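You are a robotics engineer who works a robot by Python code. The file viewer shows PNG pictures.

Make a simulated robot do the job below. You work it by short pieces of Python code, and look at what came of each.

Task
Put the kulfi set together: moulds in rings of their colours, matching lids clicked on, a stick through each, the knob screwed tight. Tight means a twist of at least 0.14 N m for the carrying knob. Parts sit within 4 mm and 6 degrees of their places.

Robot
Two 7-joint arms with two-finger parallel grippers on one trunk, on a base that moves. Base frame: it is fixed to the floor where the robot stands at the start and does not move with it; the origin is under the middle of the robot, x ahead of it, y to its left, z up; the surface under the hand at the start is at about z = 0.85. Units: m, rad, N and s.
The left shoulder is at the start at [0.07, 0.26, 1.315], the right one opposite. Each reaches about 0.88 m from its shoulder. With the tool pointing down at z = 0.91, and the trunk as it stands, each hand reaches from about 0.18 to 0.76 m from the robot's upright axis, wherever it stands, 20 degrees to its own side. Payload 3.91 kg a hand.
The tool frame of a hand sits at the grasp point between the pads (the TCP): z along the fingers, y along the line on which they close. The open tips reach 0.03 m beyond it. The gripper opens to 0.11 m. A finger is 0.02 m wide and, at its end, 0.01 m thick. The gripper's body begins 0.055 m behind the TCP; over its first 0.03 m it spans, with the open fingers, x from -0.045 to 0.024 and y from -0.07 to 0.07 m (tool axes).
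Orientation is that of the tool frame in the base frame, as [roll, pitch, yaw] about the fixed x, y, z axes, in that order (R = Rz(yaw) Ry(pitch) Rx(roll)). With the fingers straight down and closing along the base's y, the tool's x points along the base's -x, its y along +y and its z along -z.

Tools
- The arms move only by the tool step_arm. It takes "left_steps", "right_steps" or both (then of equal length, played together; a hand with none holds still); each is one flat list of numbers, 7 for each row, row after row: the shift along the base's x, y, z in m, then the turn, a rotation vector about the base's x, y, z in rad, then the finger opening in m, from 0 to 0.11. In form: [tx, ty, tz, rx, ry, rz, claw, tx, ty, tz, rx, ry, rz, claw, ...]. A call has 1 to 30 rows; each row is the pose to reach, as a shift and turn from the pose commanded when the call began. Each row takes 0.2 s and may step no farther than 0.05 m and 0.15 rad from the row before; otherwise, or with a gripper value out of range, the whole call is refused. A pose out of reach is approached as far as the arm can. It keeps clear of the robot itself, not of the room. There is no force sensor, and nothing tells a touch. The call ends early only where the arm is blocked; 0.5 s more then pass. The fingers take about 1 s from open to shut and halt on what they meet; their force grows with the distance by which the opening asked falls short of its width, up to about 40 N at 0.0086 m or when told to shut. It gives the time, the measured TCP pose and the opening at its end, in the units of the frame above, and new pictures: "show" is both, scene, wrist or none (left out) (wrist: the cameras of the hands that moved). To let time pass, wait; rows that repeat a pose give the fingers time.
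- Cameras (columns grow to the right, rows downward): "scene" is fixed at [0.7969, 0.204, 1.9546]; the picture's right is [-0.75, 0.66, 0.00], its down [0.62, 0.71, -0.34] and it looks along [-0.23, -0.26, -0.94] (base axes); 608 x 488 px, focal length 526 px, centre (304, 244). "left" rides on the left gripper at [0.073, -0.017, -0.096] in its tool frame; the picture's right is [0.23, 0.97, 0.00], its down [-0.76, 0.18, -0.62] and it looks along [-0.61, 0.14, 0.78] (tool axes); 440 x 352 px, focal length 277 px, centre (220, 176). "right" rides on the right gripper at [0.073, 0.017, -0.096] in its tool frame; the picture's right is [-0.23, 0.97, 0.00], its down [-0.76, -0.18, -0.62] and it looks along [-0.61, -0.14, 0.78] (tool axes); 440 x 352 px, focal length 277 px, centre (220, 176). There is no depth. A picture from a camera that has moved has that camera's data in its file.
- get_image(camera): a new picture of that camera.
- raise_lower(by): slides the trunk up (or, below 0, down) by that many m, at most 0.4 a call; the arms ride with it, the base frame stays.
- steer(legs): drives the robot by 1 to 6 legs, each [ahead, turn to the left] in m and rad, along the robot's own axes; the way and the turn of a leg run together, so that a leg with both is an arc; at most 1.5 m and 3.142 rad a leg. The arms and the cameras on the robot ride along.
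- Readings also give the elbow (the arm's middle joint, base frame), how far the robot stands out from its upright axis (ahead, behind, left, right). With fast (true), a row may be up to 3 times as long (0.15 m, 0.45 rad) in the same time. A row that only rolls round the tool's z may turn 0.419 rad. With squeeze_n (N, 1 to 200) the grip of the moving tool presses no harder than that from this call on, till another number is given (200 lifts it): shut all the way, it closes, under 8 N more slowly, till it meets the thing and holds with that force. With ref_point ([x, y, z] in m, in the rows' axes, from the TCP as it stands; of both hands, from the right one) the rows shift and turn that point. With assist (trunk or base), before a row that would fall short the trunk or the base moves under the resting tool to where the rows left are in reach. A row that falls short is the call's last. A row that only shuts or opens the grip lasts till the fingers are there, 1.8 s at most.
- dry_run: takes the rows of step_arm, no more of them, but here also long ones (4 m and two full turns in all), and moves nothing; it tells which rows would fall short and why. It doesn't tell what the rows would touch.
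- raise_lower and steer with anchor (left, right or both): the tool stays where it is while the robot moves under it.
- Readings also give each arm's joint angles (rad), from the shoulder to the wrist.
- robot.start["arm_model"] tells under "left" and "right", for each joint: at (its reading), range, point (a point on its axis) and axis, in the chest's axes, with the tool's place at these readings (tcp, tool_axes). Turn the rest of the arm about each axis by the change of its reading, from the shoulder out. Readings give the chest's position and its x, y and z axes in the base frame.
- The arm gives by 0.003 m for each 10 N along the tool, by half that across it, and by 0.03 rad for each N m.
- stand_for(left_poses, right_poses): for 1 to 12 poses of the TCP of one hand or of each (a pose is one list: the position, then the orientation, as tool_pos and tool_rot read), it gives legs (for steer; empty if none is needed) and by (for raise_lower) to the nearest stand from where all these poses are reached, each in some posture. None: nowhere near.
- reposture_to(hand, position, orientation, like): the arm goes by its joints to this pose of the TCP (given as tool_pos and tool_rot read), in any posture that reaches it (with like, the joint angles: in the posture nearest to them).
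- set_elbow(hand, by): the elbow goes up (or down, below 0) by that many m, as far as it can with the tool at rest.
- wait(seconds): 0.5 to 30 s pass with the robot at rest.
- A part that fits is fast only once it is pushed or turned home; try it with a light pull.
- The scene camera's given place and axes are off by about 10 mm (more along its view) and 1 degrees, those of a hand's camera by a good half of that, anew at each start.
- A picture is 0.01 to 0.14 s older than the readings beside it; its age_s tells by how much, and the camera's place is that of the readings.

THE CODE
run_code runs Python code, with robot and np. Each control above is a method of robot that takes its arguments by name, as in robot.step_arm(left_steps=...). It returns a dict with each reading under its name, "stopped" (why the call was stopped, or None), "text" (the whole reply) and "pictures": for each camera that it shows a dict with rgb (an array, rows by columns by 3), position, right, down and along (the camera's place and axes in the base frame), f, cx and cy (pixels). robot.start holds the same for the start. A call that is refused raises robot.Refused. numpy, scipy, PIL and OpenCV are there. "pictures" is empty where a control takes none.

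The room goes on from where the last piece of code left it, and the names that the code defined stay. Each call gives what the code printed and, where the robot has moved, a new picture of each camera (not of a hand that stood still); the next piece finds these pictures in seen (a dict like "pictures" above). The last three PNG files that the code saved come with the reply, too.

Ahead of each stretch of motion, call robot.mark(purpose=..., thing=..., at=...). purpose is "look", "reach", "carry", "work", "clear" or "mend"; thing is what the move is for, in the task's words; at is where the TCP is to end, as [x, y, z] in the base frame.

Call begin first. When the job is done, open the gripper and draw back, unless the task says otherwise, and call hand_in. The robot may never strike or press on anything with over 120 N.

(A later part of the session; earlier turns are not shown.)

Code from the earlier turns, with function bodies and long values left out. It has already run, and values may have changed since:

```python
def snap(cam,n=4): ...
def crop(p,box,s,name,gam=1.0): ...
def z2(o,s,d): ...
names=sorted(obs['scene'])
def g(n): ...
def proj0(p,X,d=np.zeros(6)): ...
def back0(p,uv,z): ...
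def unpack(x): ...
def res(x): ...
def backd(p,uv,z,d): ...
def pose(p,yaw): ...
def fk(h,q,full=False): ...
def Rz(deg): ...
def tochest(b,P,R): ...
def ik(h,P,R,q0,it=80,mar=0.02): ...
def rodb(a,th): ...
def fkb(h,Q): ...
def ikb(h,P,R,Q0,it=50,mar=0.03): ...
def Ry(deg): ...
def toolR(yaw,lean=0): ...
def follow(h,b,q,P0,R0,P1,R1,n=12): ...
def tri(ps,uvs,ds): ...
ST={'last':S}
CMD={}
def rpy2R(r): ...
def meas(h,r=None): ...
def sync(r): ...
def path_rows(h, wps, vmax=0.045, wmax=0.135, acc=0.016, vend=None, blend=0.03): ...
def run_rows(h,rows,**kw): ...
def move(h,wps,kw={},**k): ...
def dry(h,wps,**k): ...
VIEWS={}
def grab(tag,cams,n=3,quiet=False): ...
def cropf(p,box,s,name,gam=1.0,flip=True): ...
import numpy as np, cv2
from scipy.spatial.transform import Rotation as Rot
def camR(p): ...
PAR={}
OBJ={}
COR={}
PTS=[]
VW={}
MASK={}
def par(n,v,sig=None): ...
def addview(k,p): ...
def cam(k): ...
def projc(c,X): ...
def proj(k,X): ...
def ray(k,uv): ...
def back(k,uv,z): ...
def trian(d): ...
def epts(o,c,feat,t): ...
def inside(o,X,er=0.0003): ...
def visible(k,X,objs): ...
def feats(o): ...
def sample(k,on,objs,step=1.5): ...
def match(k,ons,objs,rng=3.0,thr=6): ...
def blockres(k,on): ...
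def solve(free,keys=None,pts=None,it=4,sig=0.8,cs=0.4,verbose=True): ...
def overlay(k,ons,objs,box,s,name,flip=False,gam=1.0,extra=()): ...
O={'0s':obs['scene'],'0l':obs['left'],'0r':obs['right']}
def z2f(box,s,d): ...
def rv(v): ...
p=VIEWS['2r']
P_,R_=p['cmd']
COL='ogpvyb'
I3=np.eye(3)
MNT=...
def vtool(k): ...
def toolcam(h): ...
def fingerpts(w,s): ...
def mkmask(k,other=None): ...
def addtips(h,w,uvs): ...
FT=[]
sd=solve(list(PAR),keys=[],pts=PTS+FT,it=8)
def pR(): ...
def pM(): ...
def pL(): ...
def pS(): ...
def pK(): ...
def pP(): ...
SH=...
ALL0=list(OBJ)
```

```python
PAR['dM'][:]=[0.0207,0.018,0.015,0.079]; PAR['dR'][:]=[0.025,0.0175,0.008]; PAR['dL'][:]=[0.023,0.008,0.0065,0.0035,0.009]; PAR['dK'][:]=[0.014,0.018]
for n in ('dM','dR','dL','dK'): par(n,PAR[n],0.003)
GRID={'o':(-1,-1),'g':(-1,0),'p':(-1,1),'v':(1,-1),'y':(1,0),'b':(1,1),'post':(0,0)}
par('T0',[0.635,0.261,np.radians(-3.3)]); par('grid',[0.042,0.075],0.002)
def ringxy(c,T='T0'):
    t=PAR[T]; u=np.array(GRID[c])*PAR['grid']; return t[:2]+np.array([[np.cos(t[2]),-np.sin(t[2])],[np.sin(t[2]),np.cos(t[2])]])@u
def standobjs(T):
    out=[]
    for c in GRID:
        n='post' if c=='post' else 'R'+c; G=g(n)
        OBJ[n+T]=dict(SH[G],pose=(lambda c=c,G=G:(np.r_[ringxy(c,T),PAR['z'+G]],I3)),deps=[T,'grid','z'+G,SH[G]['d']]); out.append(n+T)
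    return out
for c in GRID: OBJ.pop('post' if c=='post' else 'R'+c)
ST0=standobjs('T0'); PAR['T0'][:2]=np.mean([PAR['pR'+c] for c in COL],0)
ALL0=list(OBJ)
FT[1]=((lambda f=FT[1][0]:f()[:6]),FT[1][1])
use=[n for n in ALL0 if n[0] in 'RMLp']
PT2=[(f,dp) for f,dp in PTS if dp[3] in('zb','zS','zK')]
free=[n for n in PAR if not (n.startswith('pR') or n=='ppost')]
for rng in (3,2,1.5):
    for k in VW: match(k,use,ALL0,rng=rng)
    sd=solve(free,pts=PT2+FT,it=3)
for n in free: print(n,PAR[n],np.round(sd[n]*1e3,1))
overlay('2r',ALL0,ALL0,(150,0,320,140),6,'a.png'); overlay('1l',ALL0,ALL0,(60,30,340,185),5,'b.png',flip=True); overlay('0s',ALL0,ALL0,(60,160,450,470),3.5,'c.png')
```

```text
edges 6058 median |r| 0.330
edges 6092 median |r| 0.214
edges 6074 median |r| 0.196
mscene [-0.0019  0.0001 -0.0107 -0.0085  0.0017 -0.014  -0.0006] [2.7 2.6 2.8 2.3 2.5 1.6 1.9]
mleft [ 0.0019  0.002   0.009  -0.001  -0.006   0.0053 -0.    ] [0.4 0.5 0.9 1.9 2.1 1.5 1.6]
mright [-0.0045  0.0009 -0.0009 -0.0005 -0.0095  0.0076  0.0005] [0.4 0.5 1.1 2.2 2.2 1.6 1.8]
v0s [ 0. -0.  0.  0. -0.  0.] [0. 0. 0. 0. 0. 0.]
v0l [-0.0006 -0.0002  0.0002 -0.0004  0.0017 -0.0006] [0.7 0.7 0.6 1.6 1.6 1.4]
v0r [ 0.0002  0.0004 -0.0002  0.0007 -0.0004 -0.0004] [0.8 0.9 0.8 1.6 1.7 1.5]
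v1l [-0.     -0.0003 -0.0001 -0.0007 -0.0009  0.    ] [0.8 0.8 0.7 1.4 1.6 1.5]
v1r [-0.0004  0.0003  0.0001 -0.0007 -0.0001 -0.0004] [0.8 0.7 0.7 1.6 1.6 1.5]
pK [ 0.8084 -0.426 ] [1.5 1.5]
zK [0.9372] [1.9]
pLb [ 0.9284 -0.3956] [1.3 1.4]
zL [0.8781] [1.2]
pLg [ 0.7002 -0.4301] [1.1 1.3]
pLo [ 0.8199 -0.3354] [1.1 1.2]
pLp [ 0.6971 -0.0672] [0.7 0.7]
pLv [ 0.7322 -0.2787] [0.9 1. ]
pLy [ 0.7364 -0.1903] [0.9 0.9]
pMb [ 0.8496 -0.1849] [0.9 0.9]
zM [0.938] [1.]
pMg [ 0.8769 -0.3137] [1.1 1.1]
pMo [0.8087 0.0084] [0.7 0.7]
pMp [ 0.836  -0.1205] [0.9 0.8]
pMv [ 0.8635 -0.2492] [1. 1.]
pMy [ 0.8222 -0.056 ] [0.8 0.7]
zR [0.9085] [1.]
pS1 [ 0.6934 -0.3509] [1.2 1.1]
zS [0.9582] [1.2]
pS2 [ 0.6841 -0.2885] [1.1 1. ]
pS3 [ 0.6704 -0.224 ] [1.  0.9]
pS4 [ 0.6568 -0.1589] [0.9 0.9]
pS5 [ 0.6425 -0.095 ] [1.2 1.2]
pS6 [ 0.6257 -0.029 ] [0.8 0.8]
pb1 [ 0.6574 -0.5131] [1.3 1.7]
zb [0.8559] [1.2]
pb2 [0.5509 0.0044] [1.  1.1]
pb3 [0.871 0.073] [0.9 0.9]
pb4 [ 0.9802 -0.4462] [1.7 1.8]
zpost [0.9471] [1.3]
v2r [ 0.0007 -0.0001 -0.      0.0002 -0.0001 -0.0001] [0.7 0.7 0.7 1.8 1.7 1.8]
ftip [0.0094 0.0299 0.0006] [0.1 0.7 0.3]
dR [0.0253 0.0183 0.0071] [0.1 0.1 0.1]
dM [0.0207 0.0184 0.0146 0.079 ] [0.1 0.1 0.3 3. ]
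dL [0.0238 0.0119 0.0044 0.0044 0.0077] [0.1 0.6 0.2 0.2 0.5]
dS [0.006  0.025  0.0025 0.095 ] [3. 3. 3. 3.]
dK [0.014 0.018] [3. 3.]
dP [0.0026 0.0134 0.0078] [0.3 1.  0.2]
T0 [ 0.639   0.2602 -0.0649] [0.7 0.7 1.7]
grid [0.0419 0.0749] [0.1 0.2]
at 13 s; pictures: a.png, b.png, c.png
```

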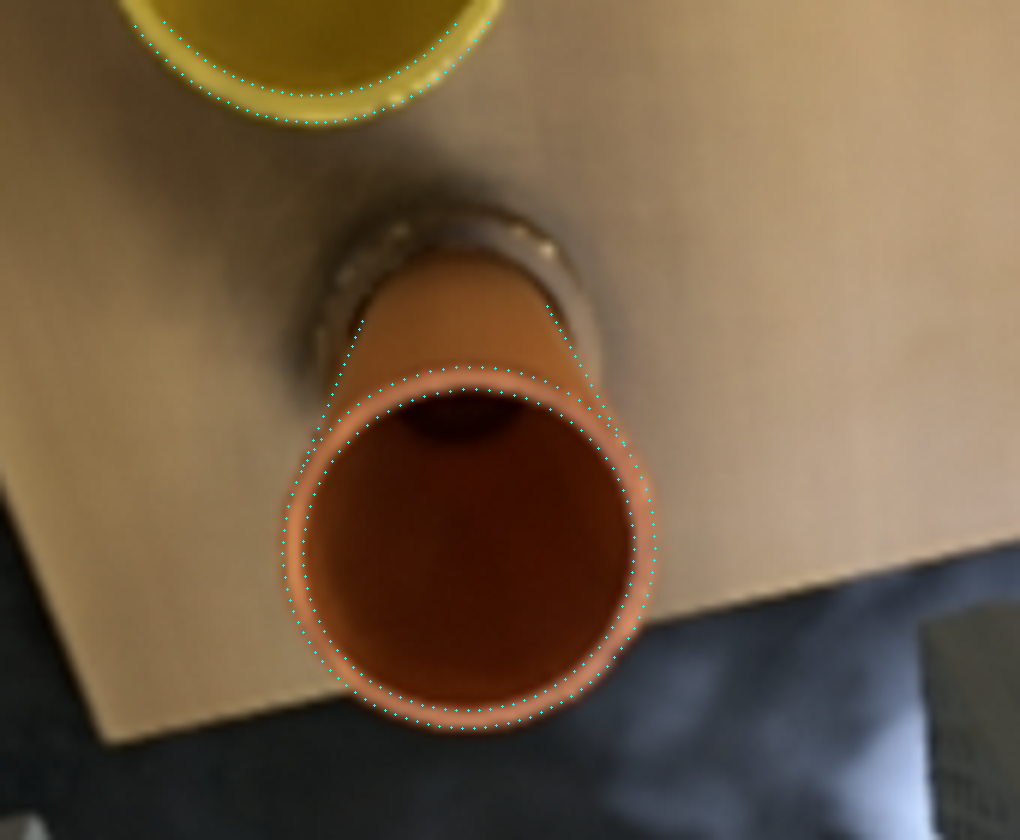

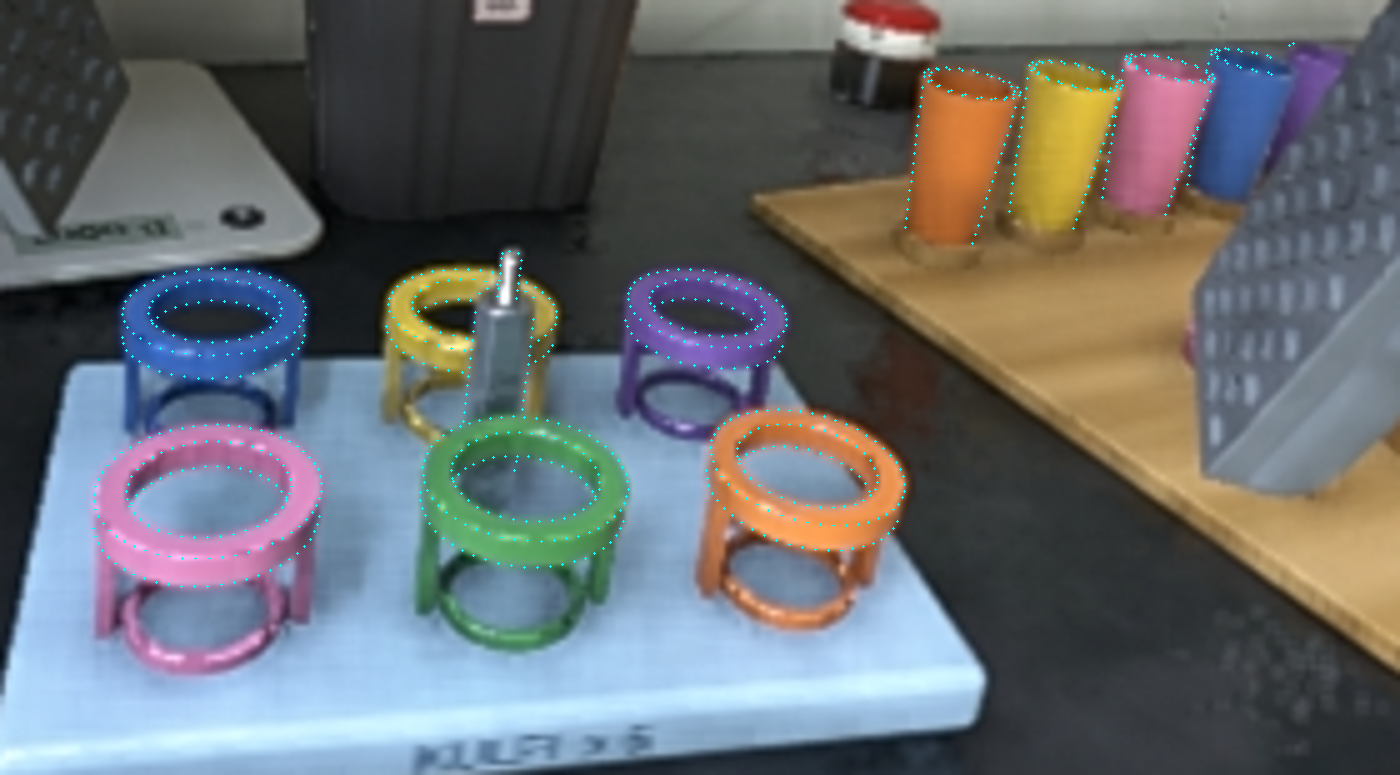

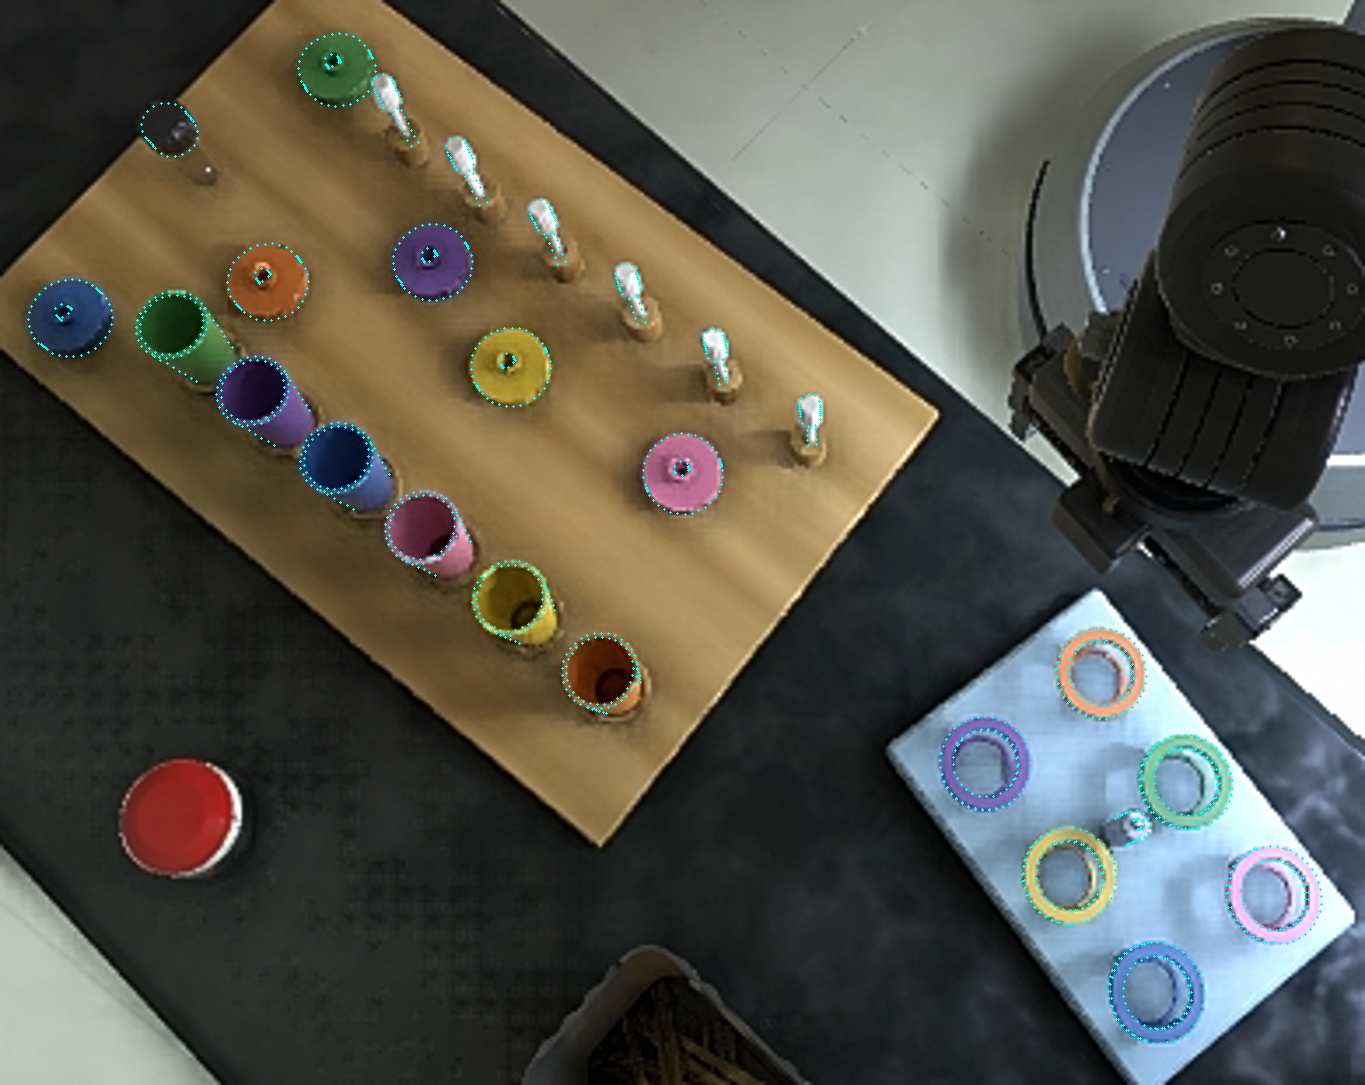

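```python
for c,uv in dict(g=(340-512/5,185-598/5),p=(340-203/5,185-620/5),o=(340-786/5,185-585/5)).items():
    zs=np.linspace(0.85,0.89,81); e=[np.linalg.norm(proj('1l',np.r_[ringxy(c),z])[0]-uv) for z in zs]; print(c,'lower ring z',zs[np.argmin(e)],min(e))
for k,uv in [('1l',(355-85/6,150-692/6)),('1l',(355-1268/6,150-597/6))]: print([back(k,uv,z) for z in (0.866,0.87)])
def offs(k):
    P_,R_=vtool(k); c=VW[k]['cmd']; return np.r_[P_-c[0],Rot.from_matrix(R_@c[1].T).as_rotvec()]
print(offs('2r'))
def grip(h,w,sq=None):
    kw={} if sq is None else dict(squeeze_n=sq)
    return run_rows(h,[[0,0,0,0,0,0,w]],**kw)
robot.mark(purpose='reach',thing='orange mould',at=[0.8087,0.0084,0.953])
move('right',[([0.8087,0.0087,0.953],None,0.058)],vmax=0.025)
grip('right',0.0,15)
grab('3',['right'])
```

```text
g lower ring z 0.872 0.31437985849987765
p lower ring z 0.871 0.19552253319889798
o lower ring z 0.871 0.5384071996586671
[array([0.5747, 0.3812, 0.866 ]), array([0.5705, 0.3808, 0.87  ])]
[array([0.5581, 0.1468, 0.866 ]), array([0.5542, 0.1503, 0.87  ])]
[ 0.0015 -0.0013  0.0006 -0.0016  0.002  -0.0007]
right t=14.3 pos [0.8095 0.0082 0.9546] err mm [ 0.8 -0.5  1.6] rot err deg [ 0.12 -0.01  0.14] open 0.0584 rows 4
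right t=16.4 pos [0.8092 0.0076 0.9554] err mm [ 0.5 -1.1  2.4] rot err deg [ 0.14 -0.12  0.13] open 0.0410 rows 1
3 right cam in tool [ 0.0723  0.0176 -0.0943] [-0.6067 -0.143   0.782 ] [-0.2277  0.9737  0.0013]
at 16 s; pictures: scene, right
```

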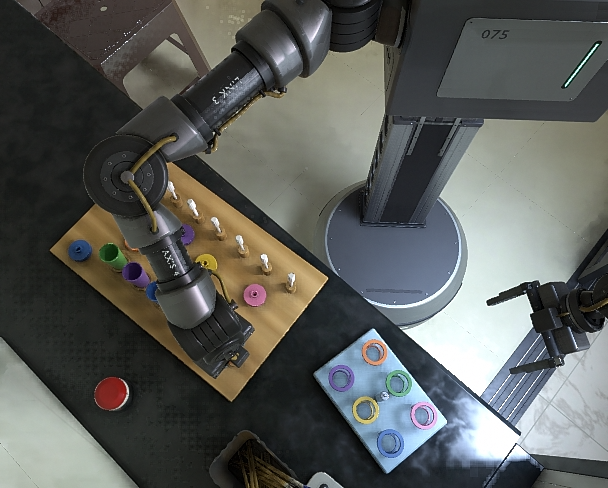

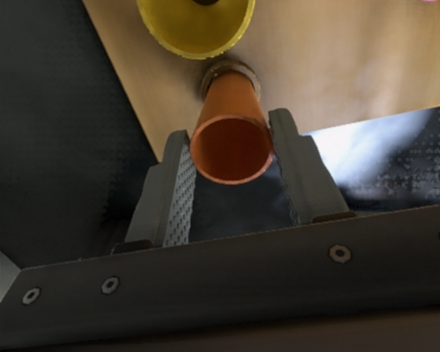

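```python
ro=ringxy('o'); print(ro)
robot.mark(purpose='carry',thing='orange mould',at=[ro[0],ro[1],0.966])
c=CMD['right'][0]
move('right',[(c+[0,0,0.085],None,None),([ro[0],ro[1],1.045],toolR(132),None),([ro[0],ro[1],1.017],None,None)])
grab('4',['right','left'])
for k in ('3r','4r','4l'): addview(k,VIEWS[k])
mkmask('3r'); mkmask('4r'); mkmask('4l',(CMD['right'],0.041))
print(offs('3r'),offs('4r'))
def freeobj(name,G,C,R=I3,sig=(0.01,0.05)):
    par('o'+name,np.r_[C,Rot.from_matrix(R).as_rotvec()[:2]],[sig[0]]*3+[sig[1]]*2)
    OBJ[name]=dict(SH[G],pose=(lambda:(PAR['o'+name][:3],rv(np.r_[PAR['o'+name][3:],0]))),deps=['o'+name,SH[G]['d']]); return name
PAR['dM'][3]=0.082; par('dM',PAR['dM'],[0.002,0.002,0.002,0.002])
SH['Mh']=dict(SH['M'],circ=[0,1,2],silonly=[2])
freeobj('h4','Mh',CMD['right'][0]+[0.001,-0.001,-0.016])
overlay('4r',ST0+['h4'],ST0+['h4'],(0,0,440,260),3,'a.png'); overlay('4l',ST0+['h4'],ST0+['h4'],(120,20,340,220),5,'b.png',flip=True)
```

```text
[0.5923 0.1882]
right t=19.3 pos [0.5922 0.1873 1.0193] err mm [-0.1 -0.9  2.3] rot err deg [0.02 0.06 0.1 ] open 0.0410 rows 11
4 right cam in tool [ 0.073   0.0151 -0.0946] [-0.6061 -0.1409  0.7828] [-0.2276  0.9738 -0.001 ]
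4 left cam in tool [ 0.0742 -0.0165 -0.0938] [-0.6062  0.1437  0.7822] [ 0.2287  0.9735 -0.0017]
[-0.     -0.0005  0.0007  0.0026 -0.0034  0.0014] [ 0.0013  0.0003  0.0008 -0.0013  0.0014  0.001 ]
at 19 s; pictures: scene, right, a.png, b.png
```

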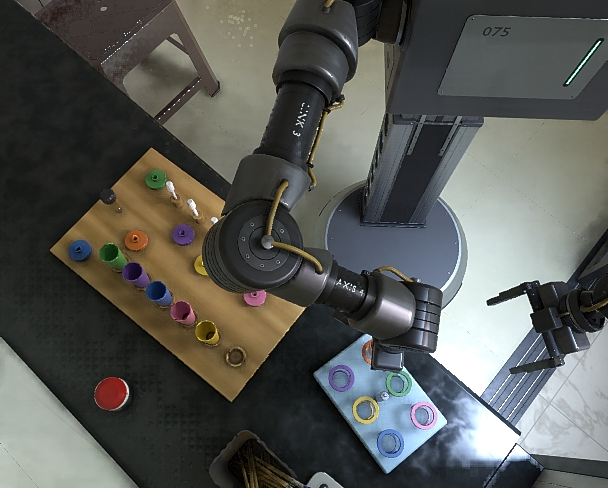

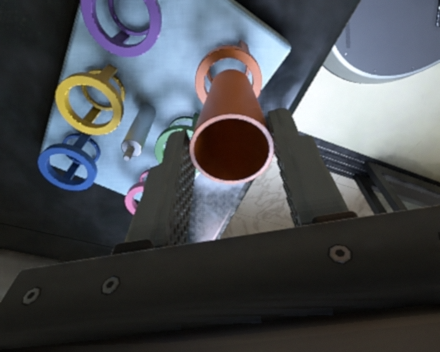

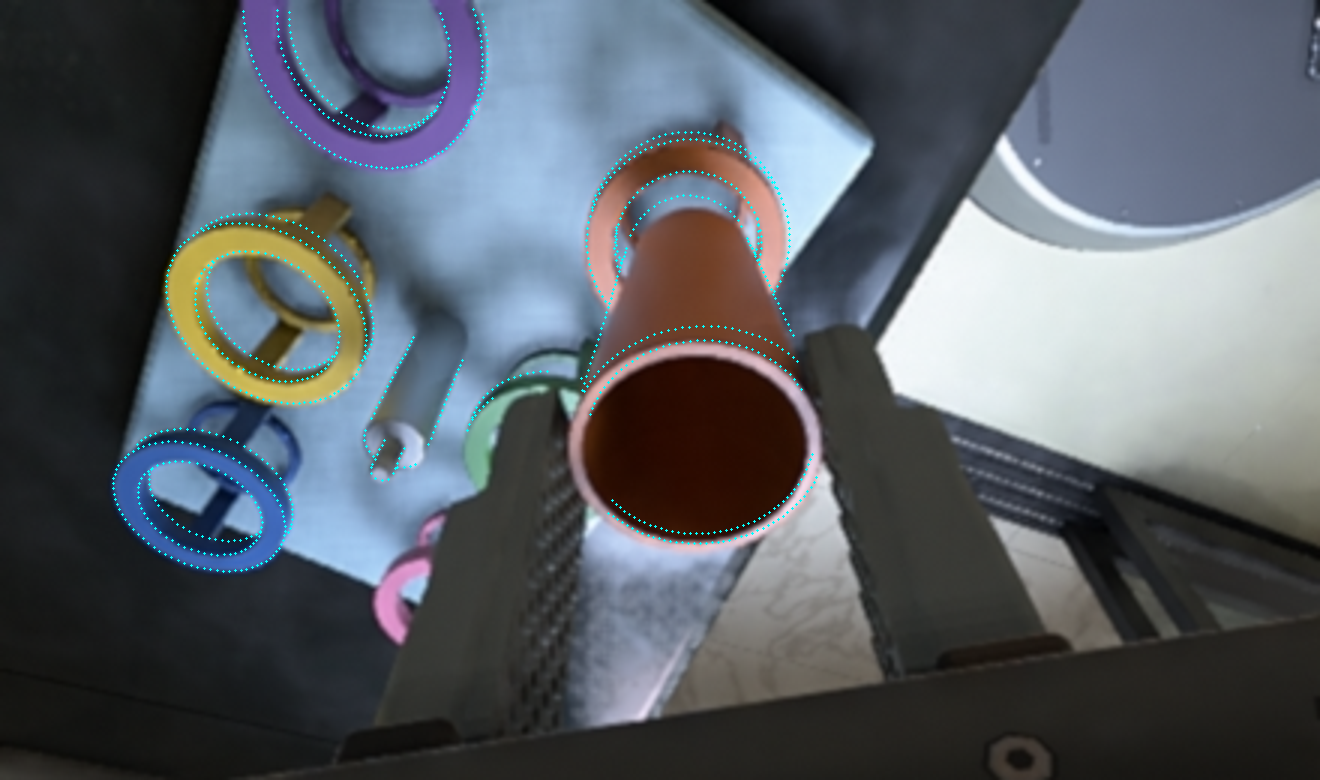

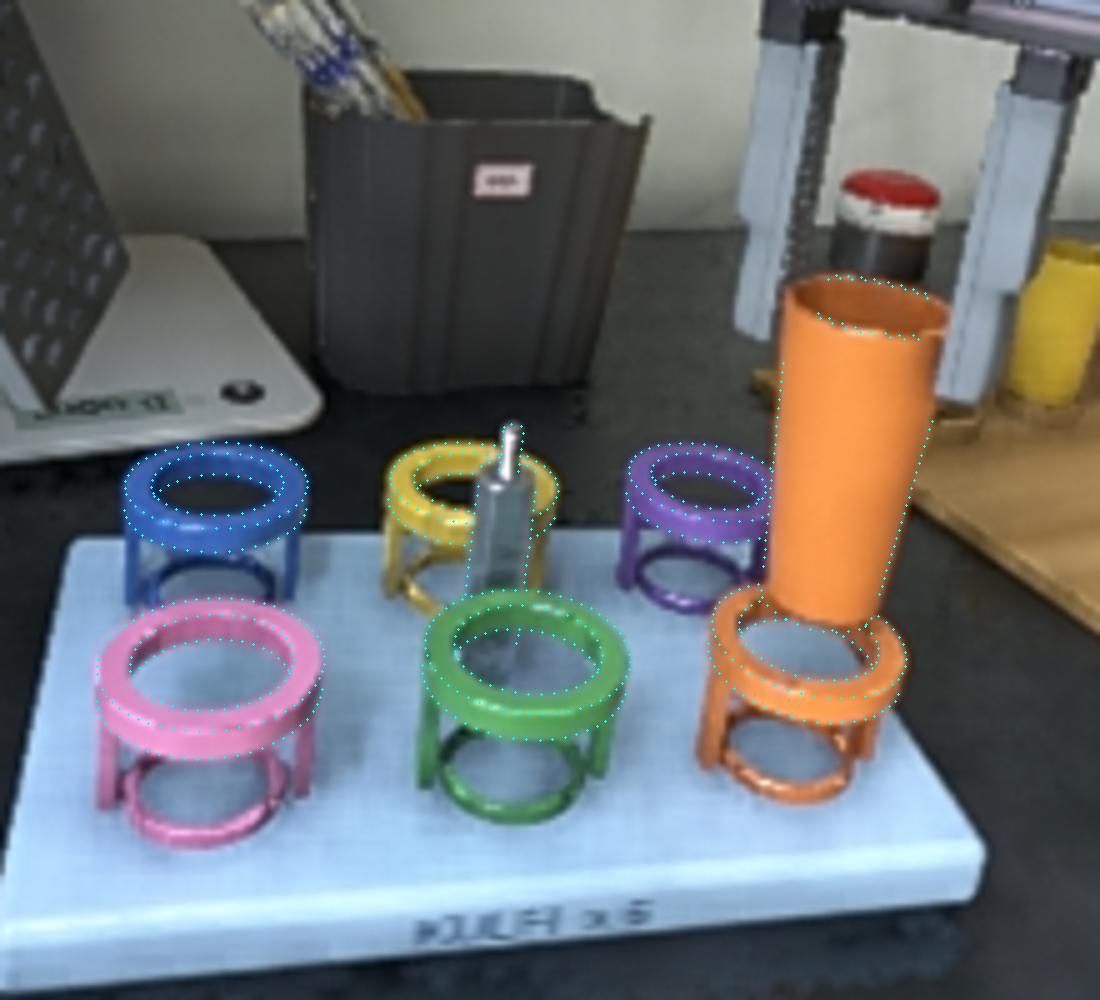

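```python
par('OFF',[0.001,-0.0005,0.0007,0,0,0],[0.002]*3+[0.003]*3)
LINK=[]
def link(k):
    p=VW[k]
    if p['cam']=='left':
        for a in ('position','R0'): p[a]=VW['1l'][a]
        par('v'+k,PAR['v1l'],[0.003]*3+[0.006]*3)
        LINK.append(((lambda:(PAR['v'+k]-PAR['v1l'])/np.array([0.0003]*3+[0.0007]*3)),['v'+k,'v1l']))
    elif p['cam']=='right':
        LINK.append(((lambda:(offs(k)-PAR['OFF'])/np.array([0.0005]*3+[0.002]*3)),['v'+k,'OFF']))
for k in ('1r','2r','3r','4r','4l'): link(k)
par('dL',[0.023,0.009,0.0065,0.0035,0.009],[0.002,0.002,0.001,0.0007,0.002])
BOARD=['M'+c for c in 'gvbpy']+['L'+c for c in COL]+['S%d'%i for i in range(1,7)]+['K']
USE={k:(use,ALL0) for k in ('0s','0l','0r','1l','1r','2r')}
USE['3r']=(['My'],ALL0); USE['4r']=(ST0+['h4'],ST0+['h4']); USE['4l']=(ST0+['h4'],ST0+['h4'])
def freeall(): return [n for n in PAR if not (n.startswith('pR') or n=='ppost')]
for rng in (4,2.5):
    for k in ('3r','4r','4l'): match(k,*USE[k],rng=rng)
    solve(['v3r','v4r','v4l','oh4'],keys=[kk for kk in COR if kk[0] in('3r','4r','4l')],pts=LINK,it=3)
for rng in (2,1.5):
    for k in USE: match(k,*USE[k],rng=rng)
    sd=solve(freeall(),pts=PT2+FT+LINK,it=3)
for n in ('mscene','mleft','mright','OFF','ftip','zM','zR','zL','zb','zpost','dR','dM','dL','dP','T0','grid','oh4','v4r','v4l'): print(n,PAR[n],np.round(sd[n]*1e3,1))
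C,R=OBJ['h4']['pose'](); bot=C-R[:,2]*PAR['dM'][3]; print('top',C,'bottom',bot,'ring',ringxy('o'),'offs',offs('4r'))
P_,R_=vtool('4r'); print('in tool',R_.T@(C-P_),R_.T@(bot-P_))
overlay('4r',ST0+['h4'],ST0+['h4'],(30,0,330,200),4,'a.png')
```

```text
edges 2613 median |r| 0.328
edges 2550 median |r| 0.241
edges 8673 median |r| 0.220
edges 8604 median |r| 0.205
mscene [-0.0017  0.     -0.0109 -0.0087  0.0017 -0.0135 -0.0006] [2.6 2.4 2.5 2.2 2.4 1.3 1.9]
mleft [ 0.002   0.0018  0.0087 -0.0026 -0.0063  0.0057  0.    ] [0.3 0.5 0.8 1.8 1.8 1.4 1.5]
mright [-0.0046  0.0007 -0.0014 -0.0021 -0.0093  0.008   0.0014] [0.3 0.5 0.8 1.5 1.5 1.3 1.5]
OFF [ 0.0014 -0.0006  0.0008 -0.0004  0.0001  0.0003] [0.5 0.5 0.5 1.2 1.2 1.2]
ftip [0.0095 0.0298 0.0007] [0.1 0.7 0.2]
zM [0.9384] [0.9]
zR [0.9086] [0.8]
zL [0.8778] [1.]
zb [0.8562] [1.1]
zpost [0.9469] [1.]
dR [0.0253 0.0184 0.0071] [0.  0.  0.1]
dM [0.0206 0.0184 0.0145 0.0806] [0.1 0.1 0.1 0.6]
dL [0.0238 0.0119 0.0052 0.0043 0.0076] [0.1 0.6 0.2 0.2 0.5]
dP [0.0027 0.0133 0.0078] [0.1 0.6 0.1]
T0 [ 0.639   0.2605 -0.0649] [0.5 0.5 1.4]
grid [0.0419 0.0749] [0.1 0.1]
oh4 [ 0.593   0.1867  1.001  -0.0099 -0.0151] [0.5 0.5 0.8 3.3 3.7]
v4r [-0.     -0.001   0.0003  0.0004  0.0003 -0.0004] [0.5 0.5 0.5 1.2 1.3 1.1]
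v4l [-0.0002 -0.     -0.0007  0.0002 -0.0011 -0.    ] [0.7 0.7 0.6 1.4 1.6 1.5]
top [0.593  0.1867 1.001 ] bottom [0.5942 0.1859 0.9204] ring [0.5923 0.1886] offs [ 0.0012 -0.0006  0.0011 -0.0009  0.0016  0.0006]
in tool [0.0003 0.0009 0.0171] [0.0017 0.0004 0.0977]
at 19 s; pictures: a.png
```

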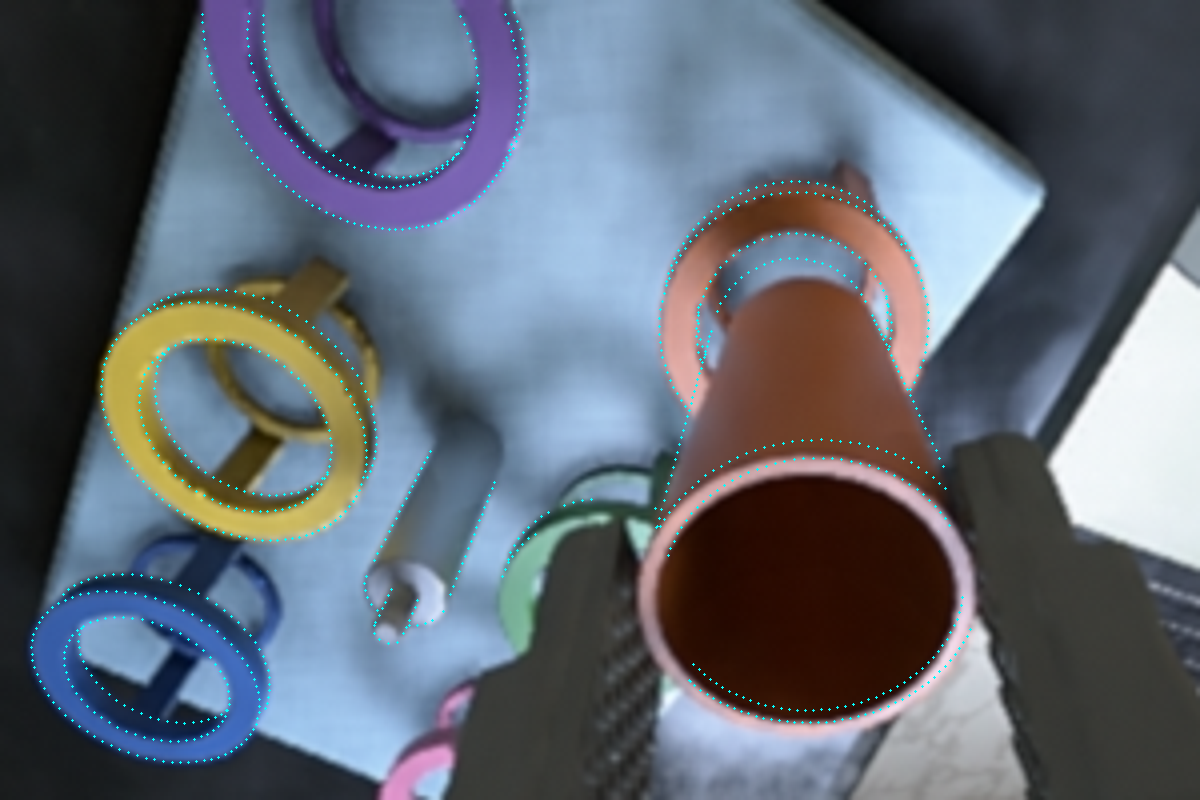

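```python
def gradims(k):
    p=VW[k]
    if 'gx' not in p:
        im=cv2.GaussianBlur(p['sm'],(0,0),0.7); p['gx']=cv2.Sobel(im,cv2.CV_32F,1,0,ksize=1)/2; p['gy']=cv2.Sobel(im,cv2.CV_32F,0,1,ksize=1)/2
    return p['gx'],p['gy']
def coarse(on,ks,objs,pn=None,rx=0.004,rz=0.0,st=0.0005):
    pn=pn or 'o'+on; o=OBJ[on]
    ax=np.arange(-rx,rx+1e-9,st); az=np.arange(-rz,rz+1e-9,st*2) if rz else np.zeros(1)
    D=np.array([[x,y,z] for x in ax for y in ax for z in az]); sc=np.zeros(len(D))
    for k in ks:
        c=cam(k); sm=sample(k,on,objs,step=3)
        if not sm: continue
        X=np.concatenate([epts(o,c,f,t) for f,t,uv,tg in sm]); tg=np.concatenate([s[3] for s in sm]); nr=np.c_[-tg[:,1],tg[:,0]]
        uv=(projc(c,(X[None]+D[:,None]).reshape(-1,3))-0.5).reshape(len(D),len(X),2).astype(np.float32)
        gx,gy=gradims(k); g_=cv2.remap(gx,uv[...,0],uv[...,1],cv2.INTER_LINEAR)*nr[None,:,0:1]+cv2.remap(gy,uv[...,0],uv[...,1],cv2.INTER_LINEAR)*nr[None,:,1:2]
        gm=g_.mean(2,keepdims=True); G=np.sqrt(((g_-gm)**2).sum(2)*2+gm[...,0]**2*1.2); sc+=(G/(G+20)).sum(1)
    b=D[sc.argmax()]; n=min(3,len(PAR[pn])); PAR[pn][:n]+=b[:n]; return b
def fitobj(on,ks,objs,pn=None,rx=0.004,rz=0.0,extra=(),pts=()):
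    pn=pn or 'o'+on
    if rx: coarse(on,ks,objs,pn,rx,rz)
    for rng in (2.5,1.5):
        for k in ks: match(k,[on],objs,rng=rng)
        sd=solve([pn]+list(extra),keys=[(k,on) for k in ks],pts=list(pts),it=3,verbose=rng<2)
    return sd[pn]
freeobj('h4','Mh',CMD['right'][0]+[0.001,-0.001,-0.016])
fitobj('h4',['4r','4l'],ST0+['h4'],rz=0.002)
for rng in (1.5,):
    for k in USE: match(k,*USE[k],rng=rng)
    sd=solve(freeall(),pts=PT2+FT+LINK,it=4)
for n in ('mleft','mright','OFF','ftip','zM','zR','zb','dR','dM','T0','oh4'): print(n,PAR[n],np.round(sd[n]*1e3,1))
C,R=OBJ['h4']['pose'](); bot=C-R[:,2]*PAR['dM'][3]; print('top',C,'bottom',bot,'ring',ringxy('o'),'offs',offs('4r'))
P_,R_=vtool('4r'); print('in tool',R_.T@(C-P_),R_.T@(bot-P_))
overlay('4r',ST0+['h4'],ST0+['h4'],(30,0,330,200),4,'a.png')
```

```text
edges 447 median |r| 0.171
edges 8713 median |r| 0.196
mleft [ 0.002   0.0018  0.0086 -0.0026 -0.0064  0.0057  0.0001] [0.3 0.5 0.8 1.7 1.8 1.4 1.5]
mright [-0.0045  0.0007 -0.0015 -0.0022 -0.0095  0.0079  0.0016] [0.3 0.5 0.8 1.4 1.5 1.3 1.5]
OFF [ 0.0014 -0.0006  0.0008 -0.0003  0.      0.0003] [0.5 0.5 0.5 1.2 1.2 1.2]
ftip [0.0095 0.0298 0.0007] [0.1 0.7 0.2]
zM [0.9384] [0.9]
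zR [0.9085] [0.8]
zb [0.8562] [1.1]
dR [0.0253 0.0184 0.0071] [0.  0.  0.1]
dM [0.0207 0.0184 0.0145 0.0791] [0.1 0.1 0.1 0.5]
T0 [ 0.639   0.2606 -0.0651] [0.5 0.5 1.4]
oh4 [ 0.5929  0.1887  1.0015 -0.0198  0.0201] [0.5 0.5 0.8 2.5 2.3]
top [0.5929 0.1887 1.0015] bottom [0.5913 0.1871 0.9224] ring [0.5923 0.1886] offs [ 0.0012 -0.0007  0.0011 -0.0009  0.0014  0.0006]
in tool [-0.0012 -0.0004  0.0166] [-0.0011  0.0018  0.0957]
at 19 s; pictures: a.png
```

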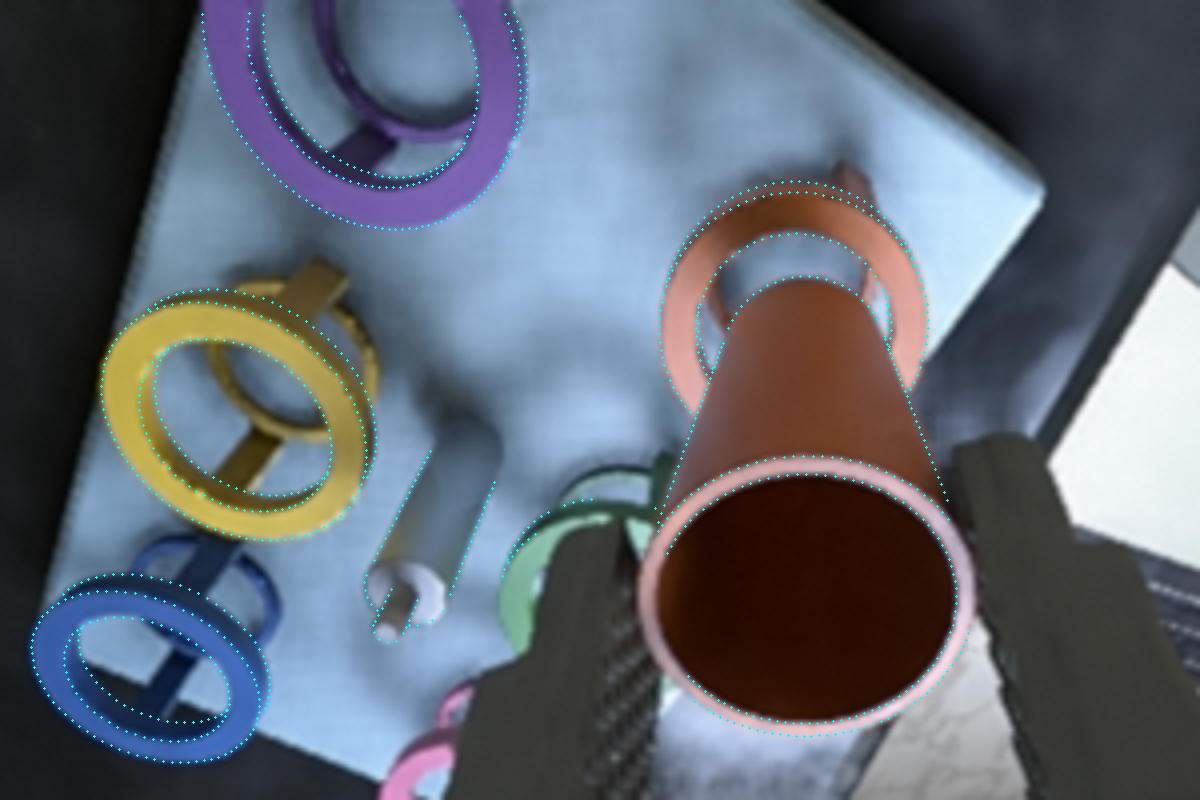

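```python
def aim(on,Cd,level=True):
    C,R=OBJ[on]['pose'](); Pc,Rc_=CMD['right']; Rc=R.T if level else I3; Pt=Pc+PAR['OFF'][:3]
    return Pc+(np.array(Cd)-C)+(Rc-I3)@(Pt-C),Rc@Rc_
P1,R1=aim('h4',np.r_[ringxy('o'),0.9480])
print(P1)
robot.mark(purpose='carry',thing='orange mould',at=P1.tolist())
move('right',[(P1+[0,0,0.043],R1,None),(P1+[0,0,0.008],R1,None,0.02),(P1,R1,None,0.006)],blend=0.004)
grab('5',['right','left'],quiet=True)
def reg(tag,T=None):
    ks=[]
    for h in 'rls':
        k=tag+h
        if k in VIEWS:
            addview(k,VIEWS[k]); link(k); ks.append(k)
            if h=='r':
                mkmask(k); solve(['v'+k],keys=[],pts=LINK[-1:],verbose=False)
            else: mkmask(k,((CMD['right'][0]+PAR['OFF'][:3],CMD['right'][1]),ST['last']['right_opening']))
    return ks
def locate(ks,stat,objs,rngs=(3,1.5),extra=()):
    for rng in rngs:
        for k in ks: match(k,stat,objs,rng=rng)
        solve(['v'+k for k in ks]+list(extra),keys=[(k,on) for k in ks for on in stat],pts=LINK,it=3,verbose=rng==rngs[-1])
    for k in ks: USE[k]=(list(stat),list(objs))
ks=reg('5'); freeobj('h5','M',np.r_[ringxy('o'),0.9485])
locate(ks,ST0,ST0+['h5']); fitobj('h5',ks,ST0+['h5'],rx=0.002,rz=0.002)
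C,R=OBJ['h5']['pose'](); P_,R_=vtool('5r'); print(PAR['oh5'],'in tool',R_.T@(C-P_),offs('5r'))
overlay('5r',ST0+['h5'],ST0+['h5'],(0,0,440,260),3,'a.png'); overlay('5l',['h5'],ST0+['h5'],(120,20,340,180),5,'b.png',flip=True)
```

```text
[0.5913 0.1878 0.9635]
right t=20.6 pos [0.5911 0.1873 0.9676] err mm [-0.2 -0.5  4.1] rot err deg [0.05 0.09 0.16] open 0.0410 rows 5
edges 2022 median |r| 0.203
edges 347 median |r| 0.166
[ 0.5929  0.1884  0.9509 -0.0054 -0.0087] in tool [-0.0009 -0.0003  0.0161] [ 0.0017 -0.0006  0.0034  0.0012  0.0003  0.0008]
at 21 s; pictures: scene, right, a.png, b.png
```

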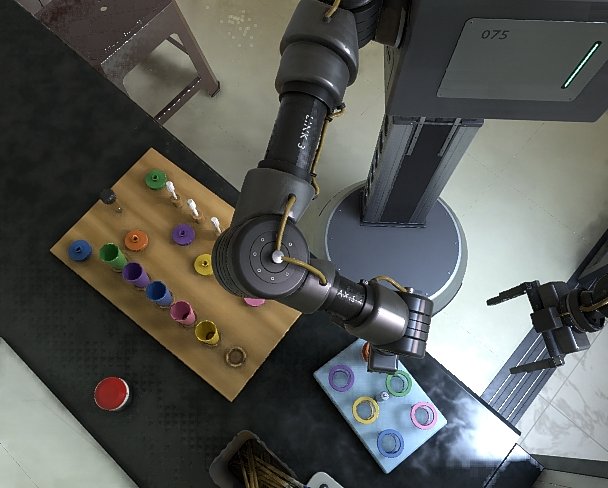

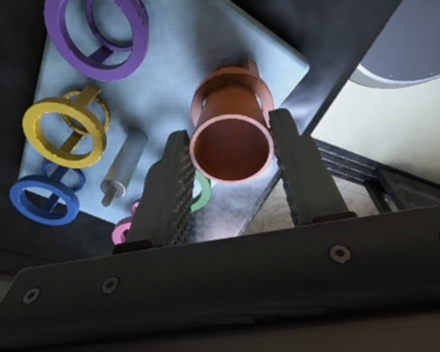

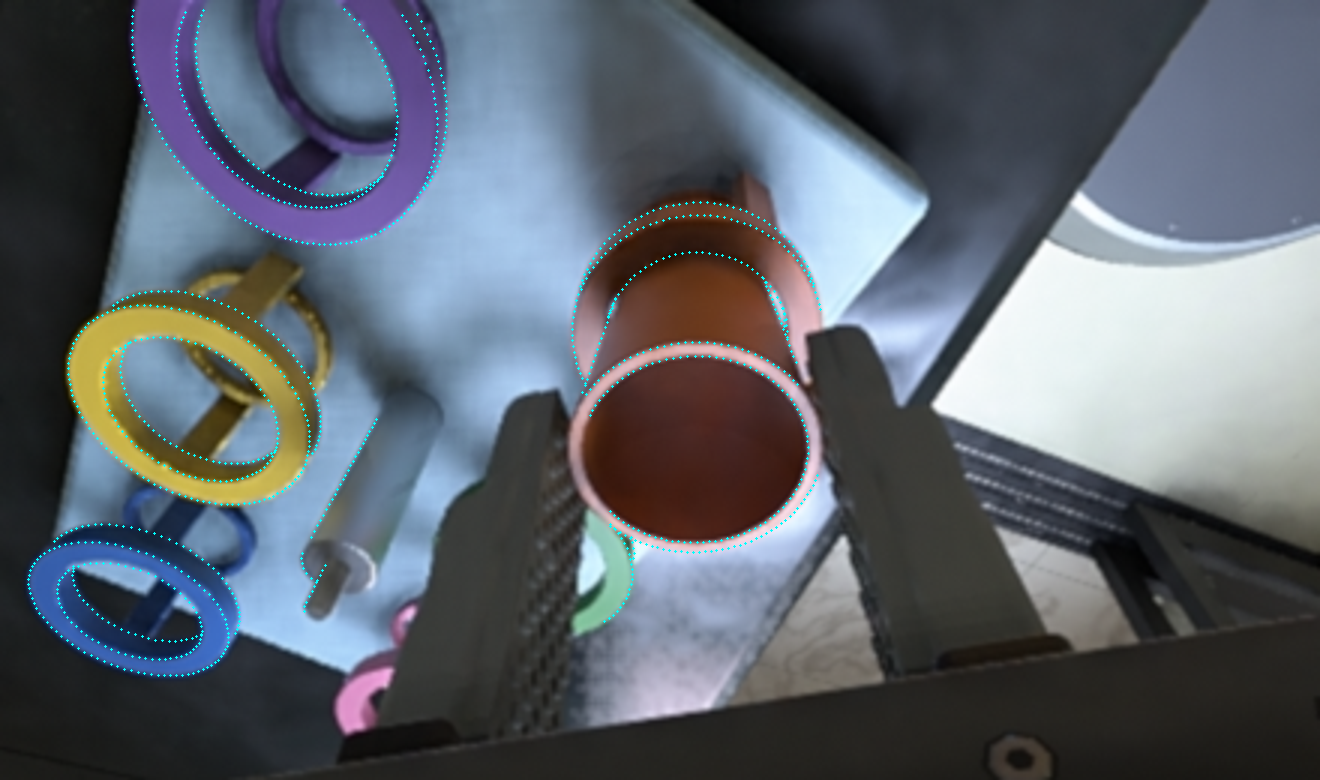

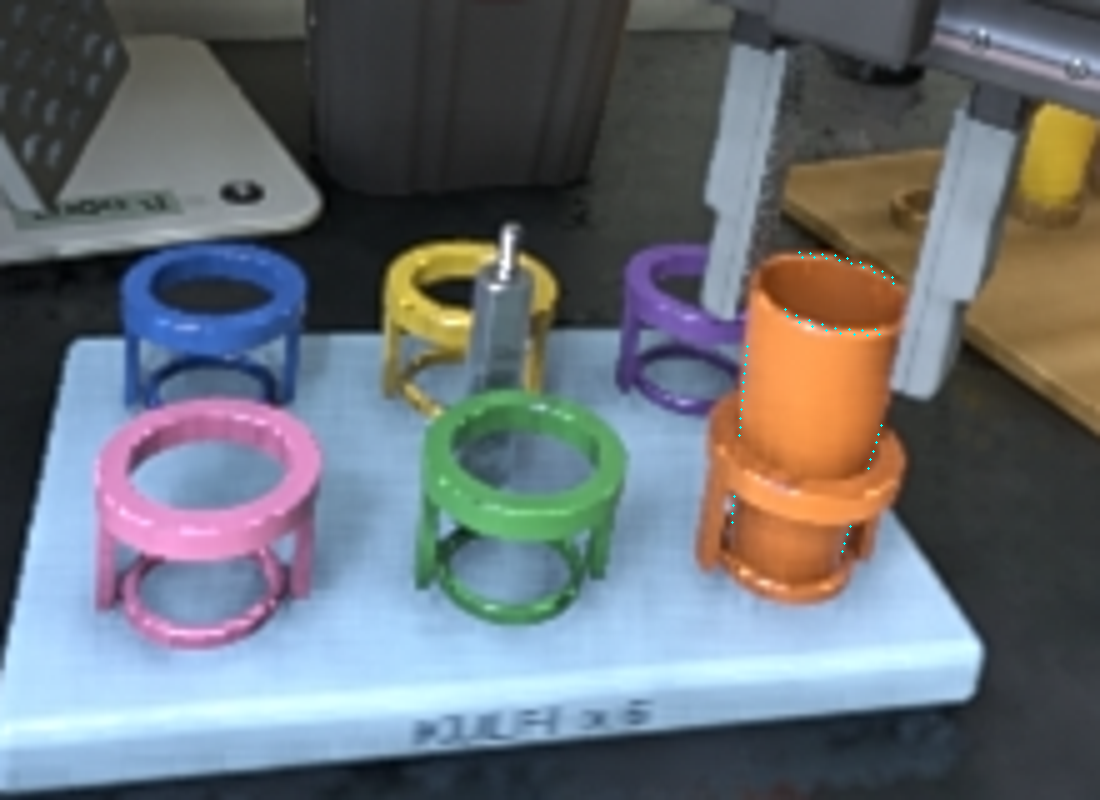

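```python
LINK[:]=[l for l in LINK if 'v5r' not in l[1]]
def cmdof(P): return np.array(P,float)-PAR['OFF'][:3]
def RT(yaw): return rv(-PAR['OFF'][3:])@toolR(yaw)
TAG=[5]
def shot(cams):
    TAG[0]+=1; t=str(TAG[0]); grab(t,cams,quiet=True); return reg(t)
LEFTM=list('ypbvg')
def board(): return ['M'+c for c in LEFTM]+['L'+c for c in LEFTL]+['S%d'%i for i in LEFTS]+['K']
LEFTL=list(COL); LEFTS=[1,2,3,4,5,6]
def to_mould(c,prev):
    p=CMD['right'][0]; tgt=cmdof(np.r_[PAR['pM'+c],0.99])
    robot.mark(purpose='clear',thing=prev,at=(p+[0,0,0.04]).tolist())
    grip('right',0.056)
    robot.mark(purpose='reach',thing=CN[c]+' mould',at=[tgt[0],tgt[1],0.953])
    move('right',[(np.r_[p[:2],1.015],None,0.058),(tgt+[0,0,0.02],RT(102),0.06),(tgt,None,0.06)],blend=0.02)
    ks=shot(['right','left']); k=ks[0]; ob=board()
    b=coarse('M'+c,[k],ob,'pM'+c,rx=0.003); 
    st=[n for n in ob if n[0] in 'M']
    locate([k],st,ob,rngs=(2.5,1.5),extra=['pM'+c])
    print('mould',c,PAR['pM'+c],'coarse',b,'offs',offs(k))
    overlay(k,st,ob,(60,0,400,220),3,'a.png')
    return ks
CN=dict(o='orange',y='yellow',p='pink',b='blue',v='purple',g='green')
ks=to_mould('y','orange mould')
freeobj('Po','M',np.r_[ringxy('o'),0.951]); fitobj('Po',ks[1:],ST0+['Po'],rx=0); print(PAR['oPo'])
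cropf(VW[ks[1]],(135,10,355,150),5,'b.png')
```

```text
right t=21.4 pos [0.592  0.1865 0.9661] err mm [ 0.7 -1.3  2.6] rot err deg [0.05 0.09 0.16] open 0.0557 rows 1
right t=24.0 pos [ 0.8205 -0.0571  0.9902] err mm [-0.3 -2.   1. ] rot err deg [-0.21  0.06  0.1 ] open 0.0600 rows 11
edges 436 median |r| 0.193
mould y [ 0.8224 -0.0561] coarse [0.0005 0.     0.    ] offs [ 0.001  -0.0008  0.0006 -0.0023  0.0013 -0.0009]
edges 155 median |r| 0.255
[ 0.5901  0.1895  0.9529  0.0088 -0.0028]
at 24 s; pictures: scene, right, a.png, b.png
```

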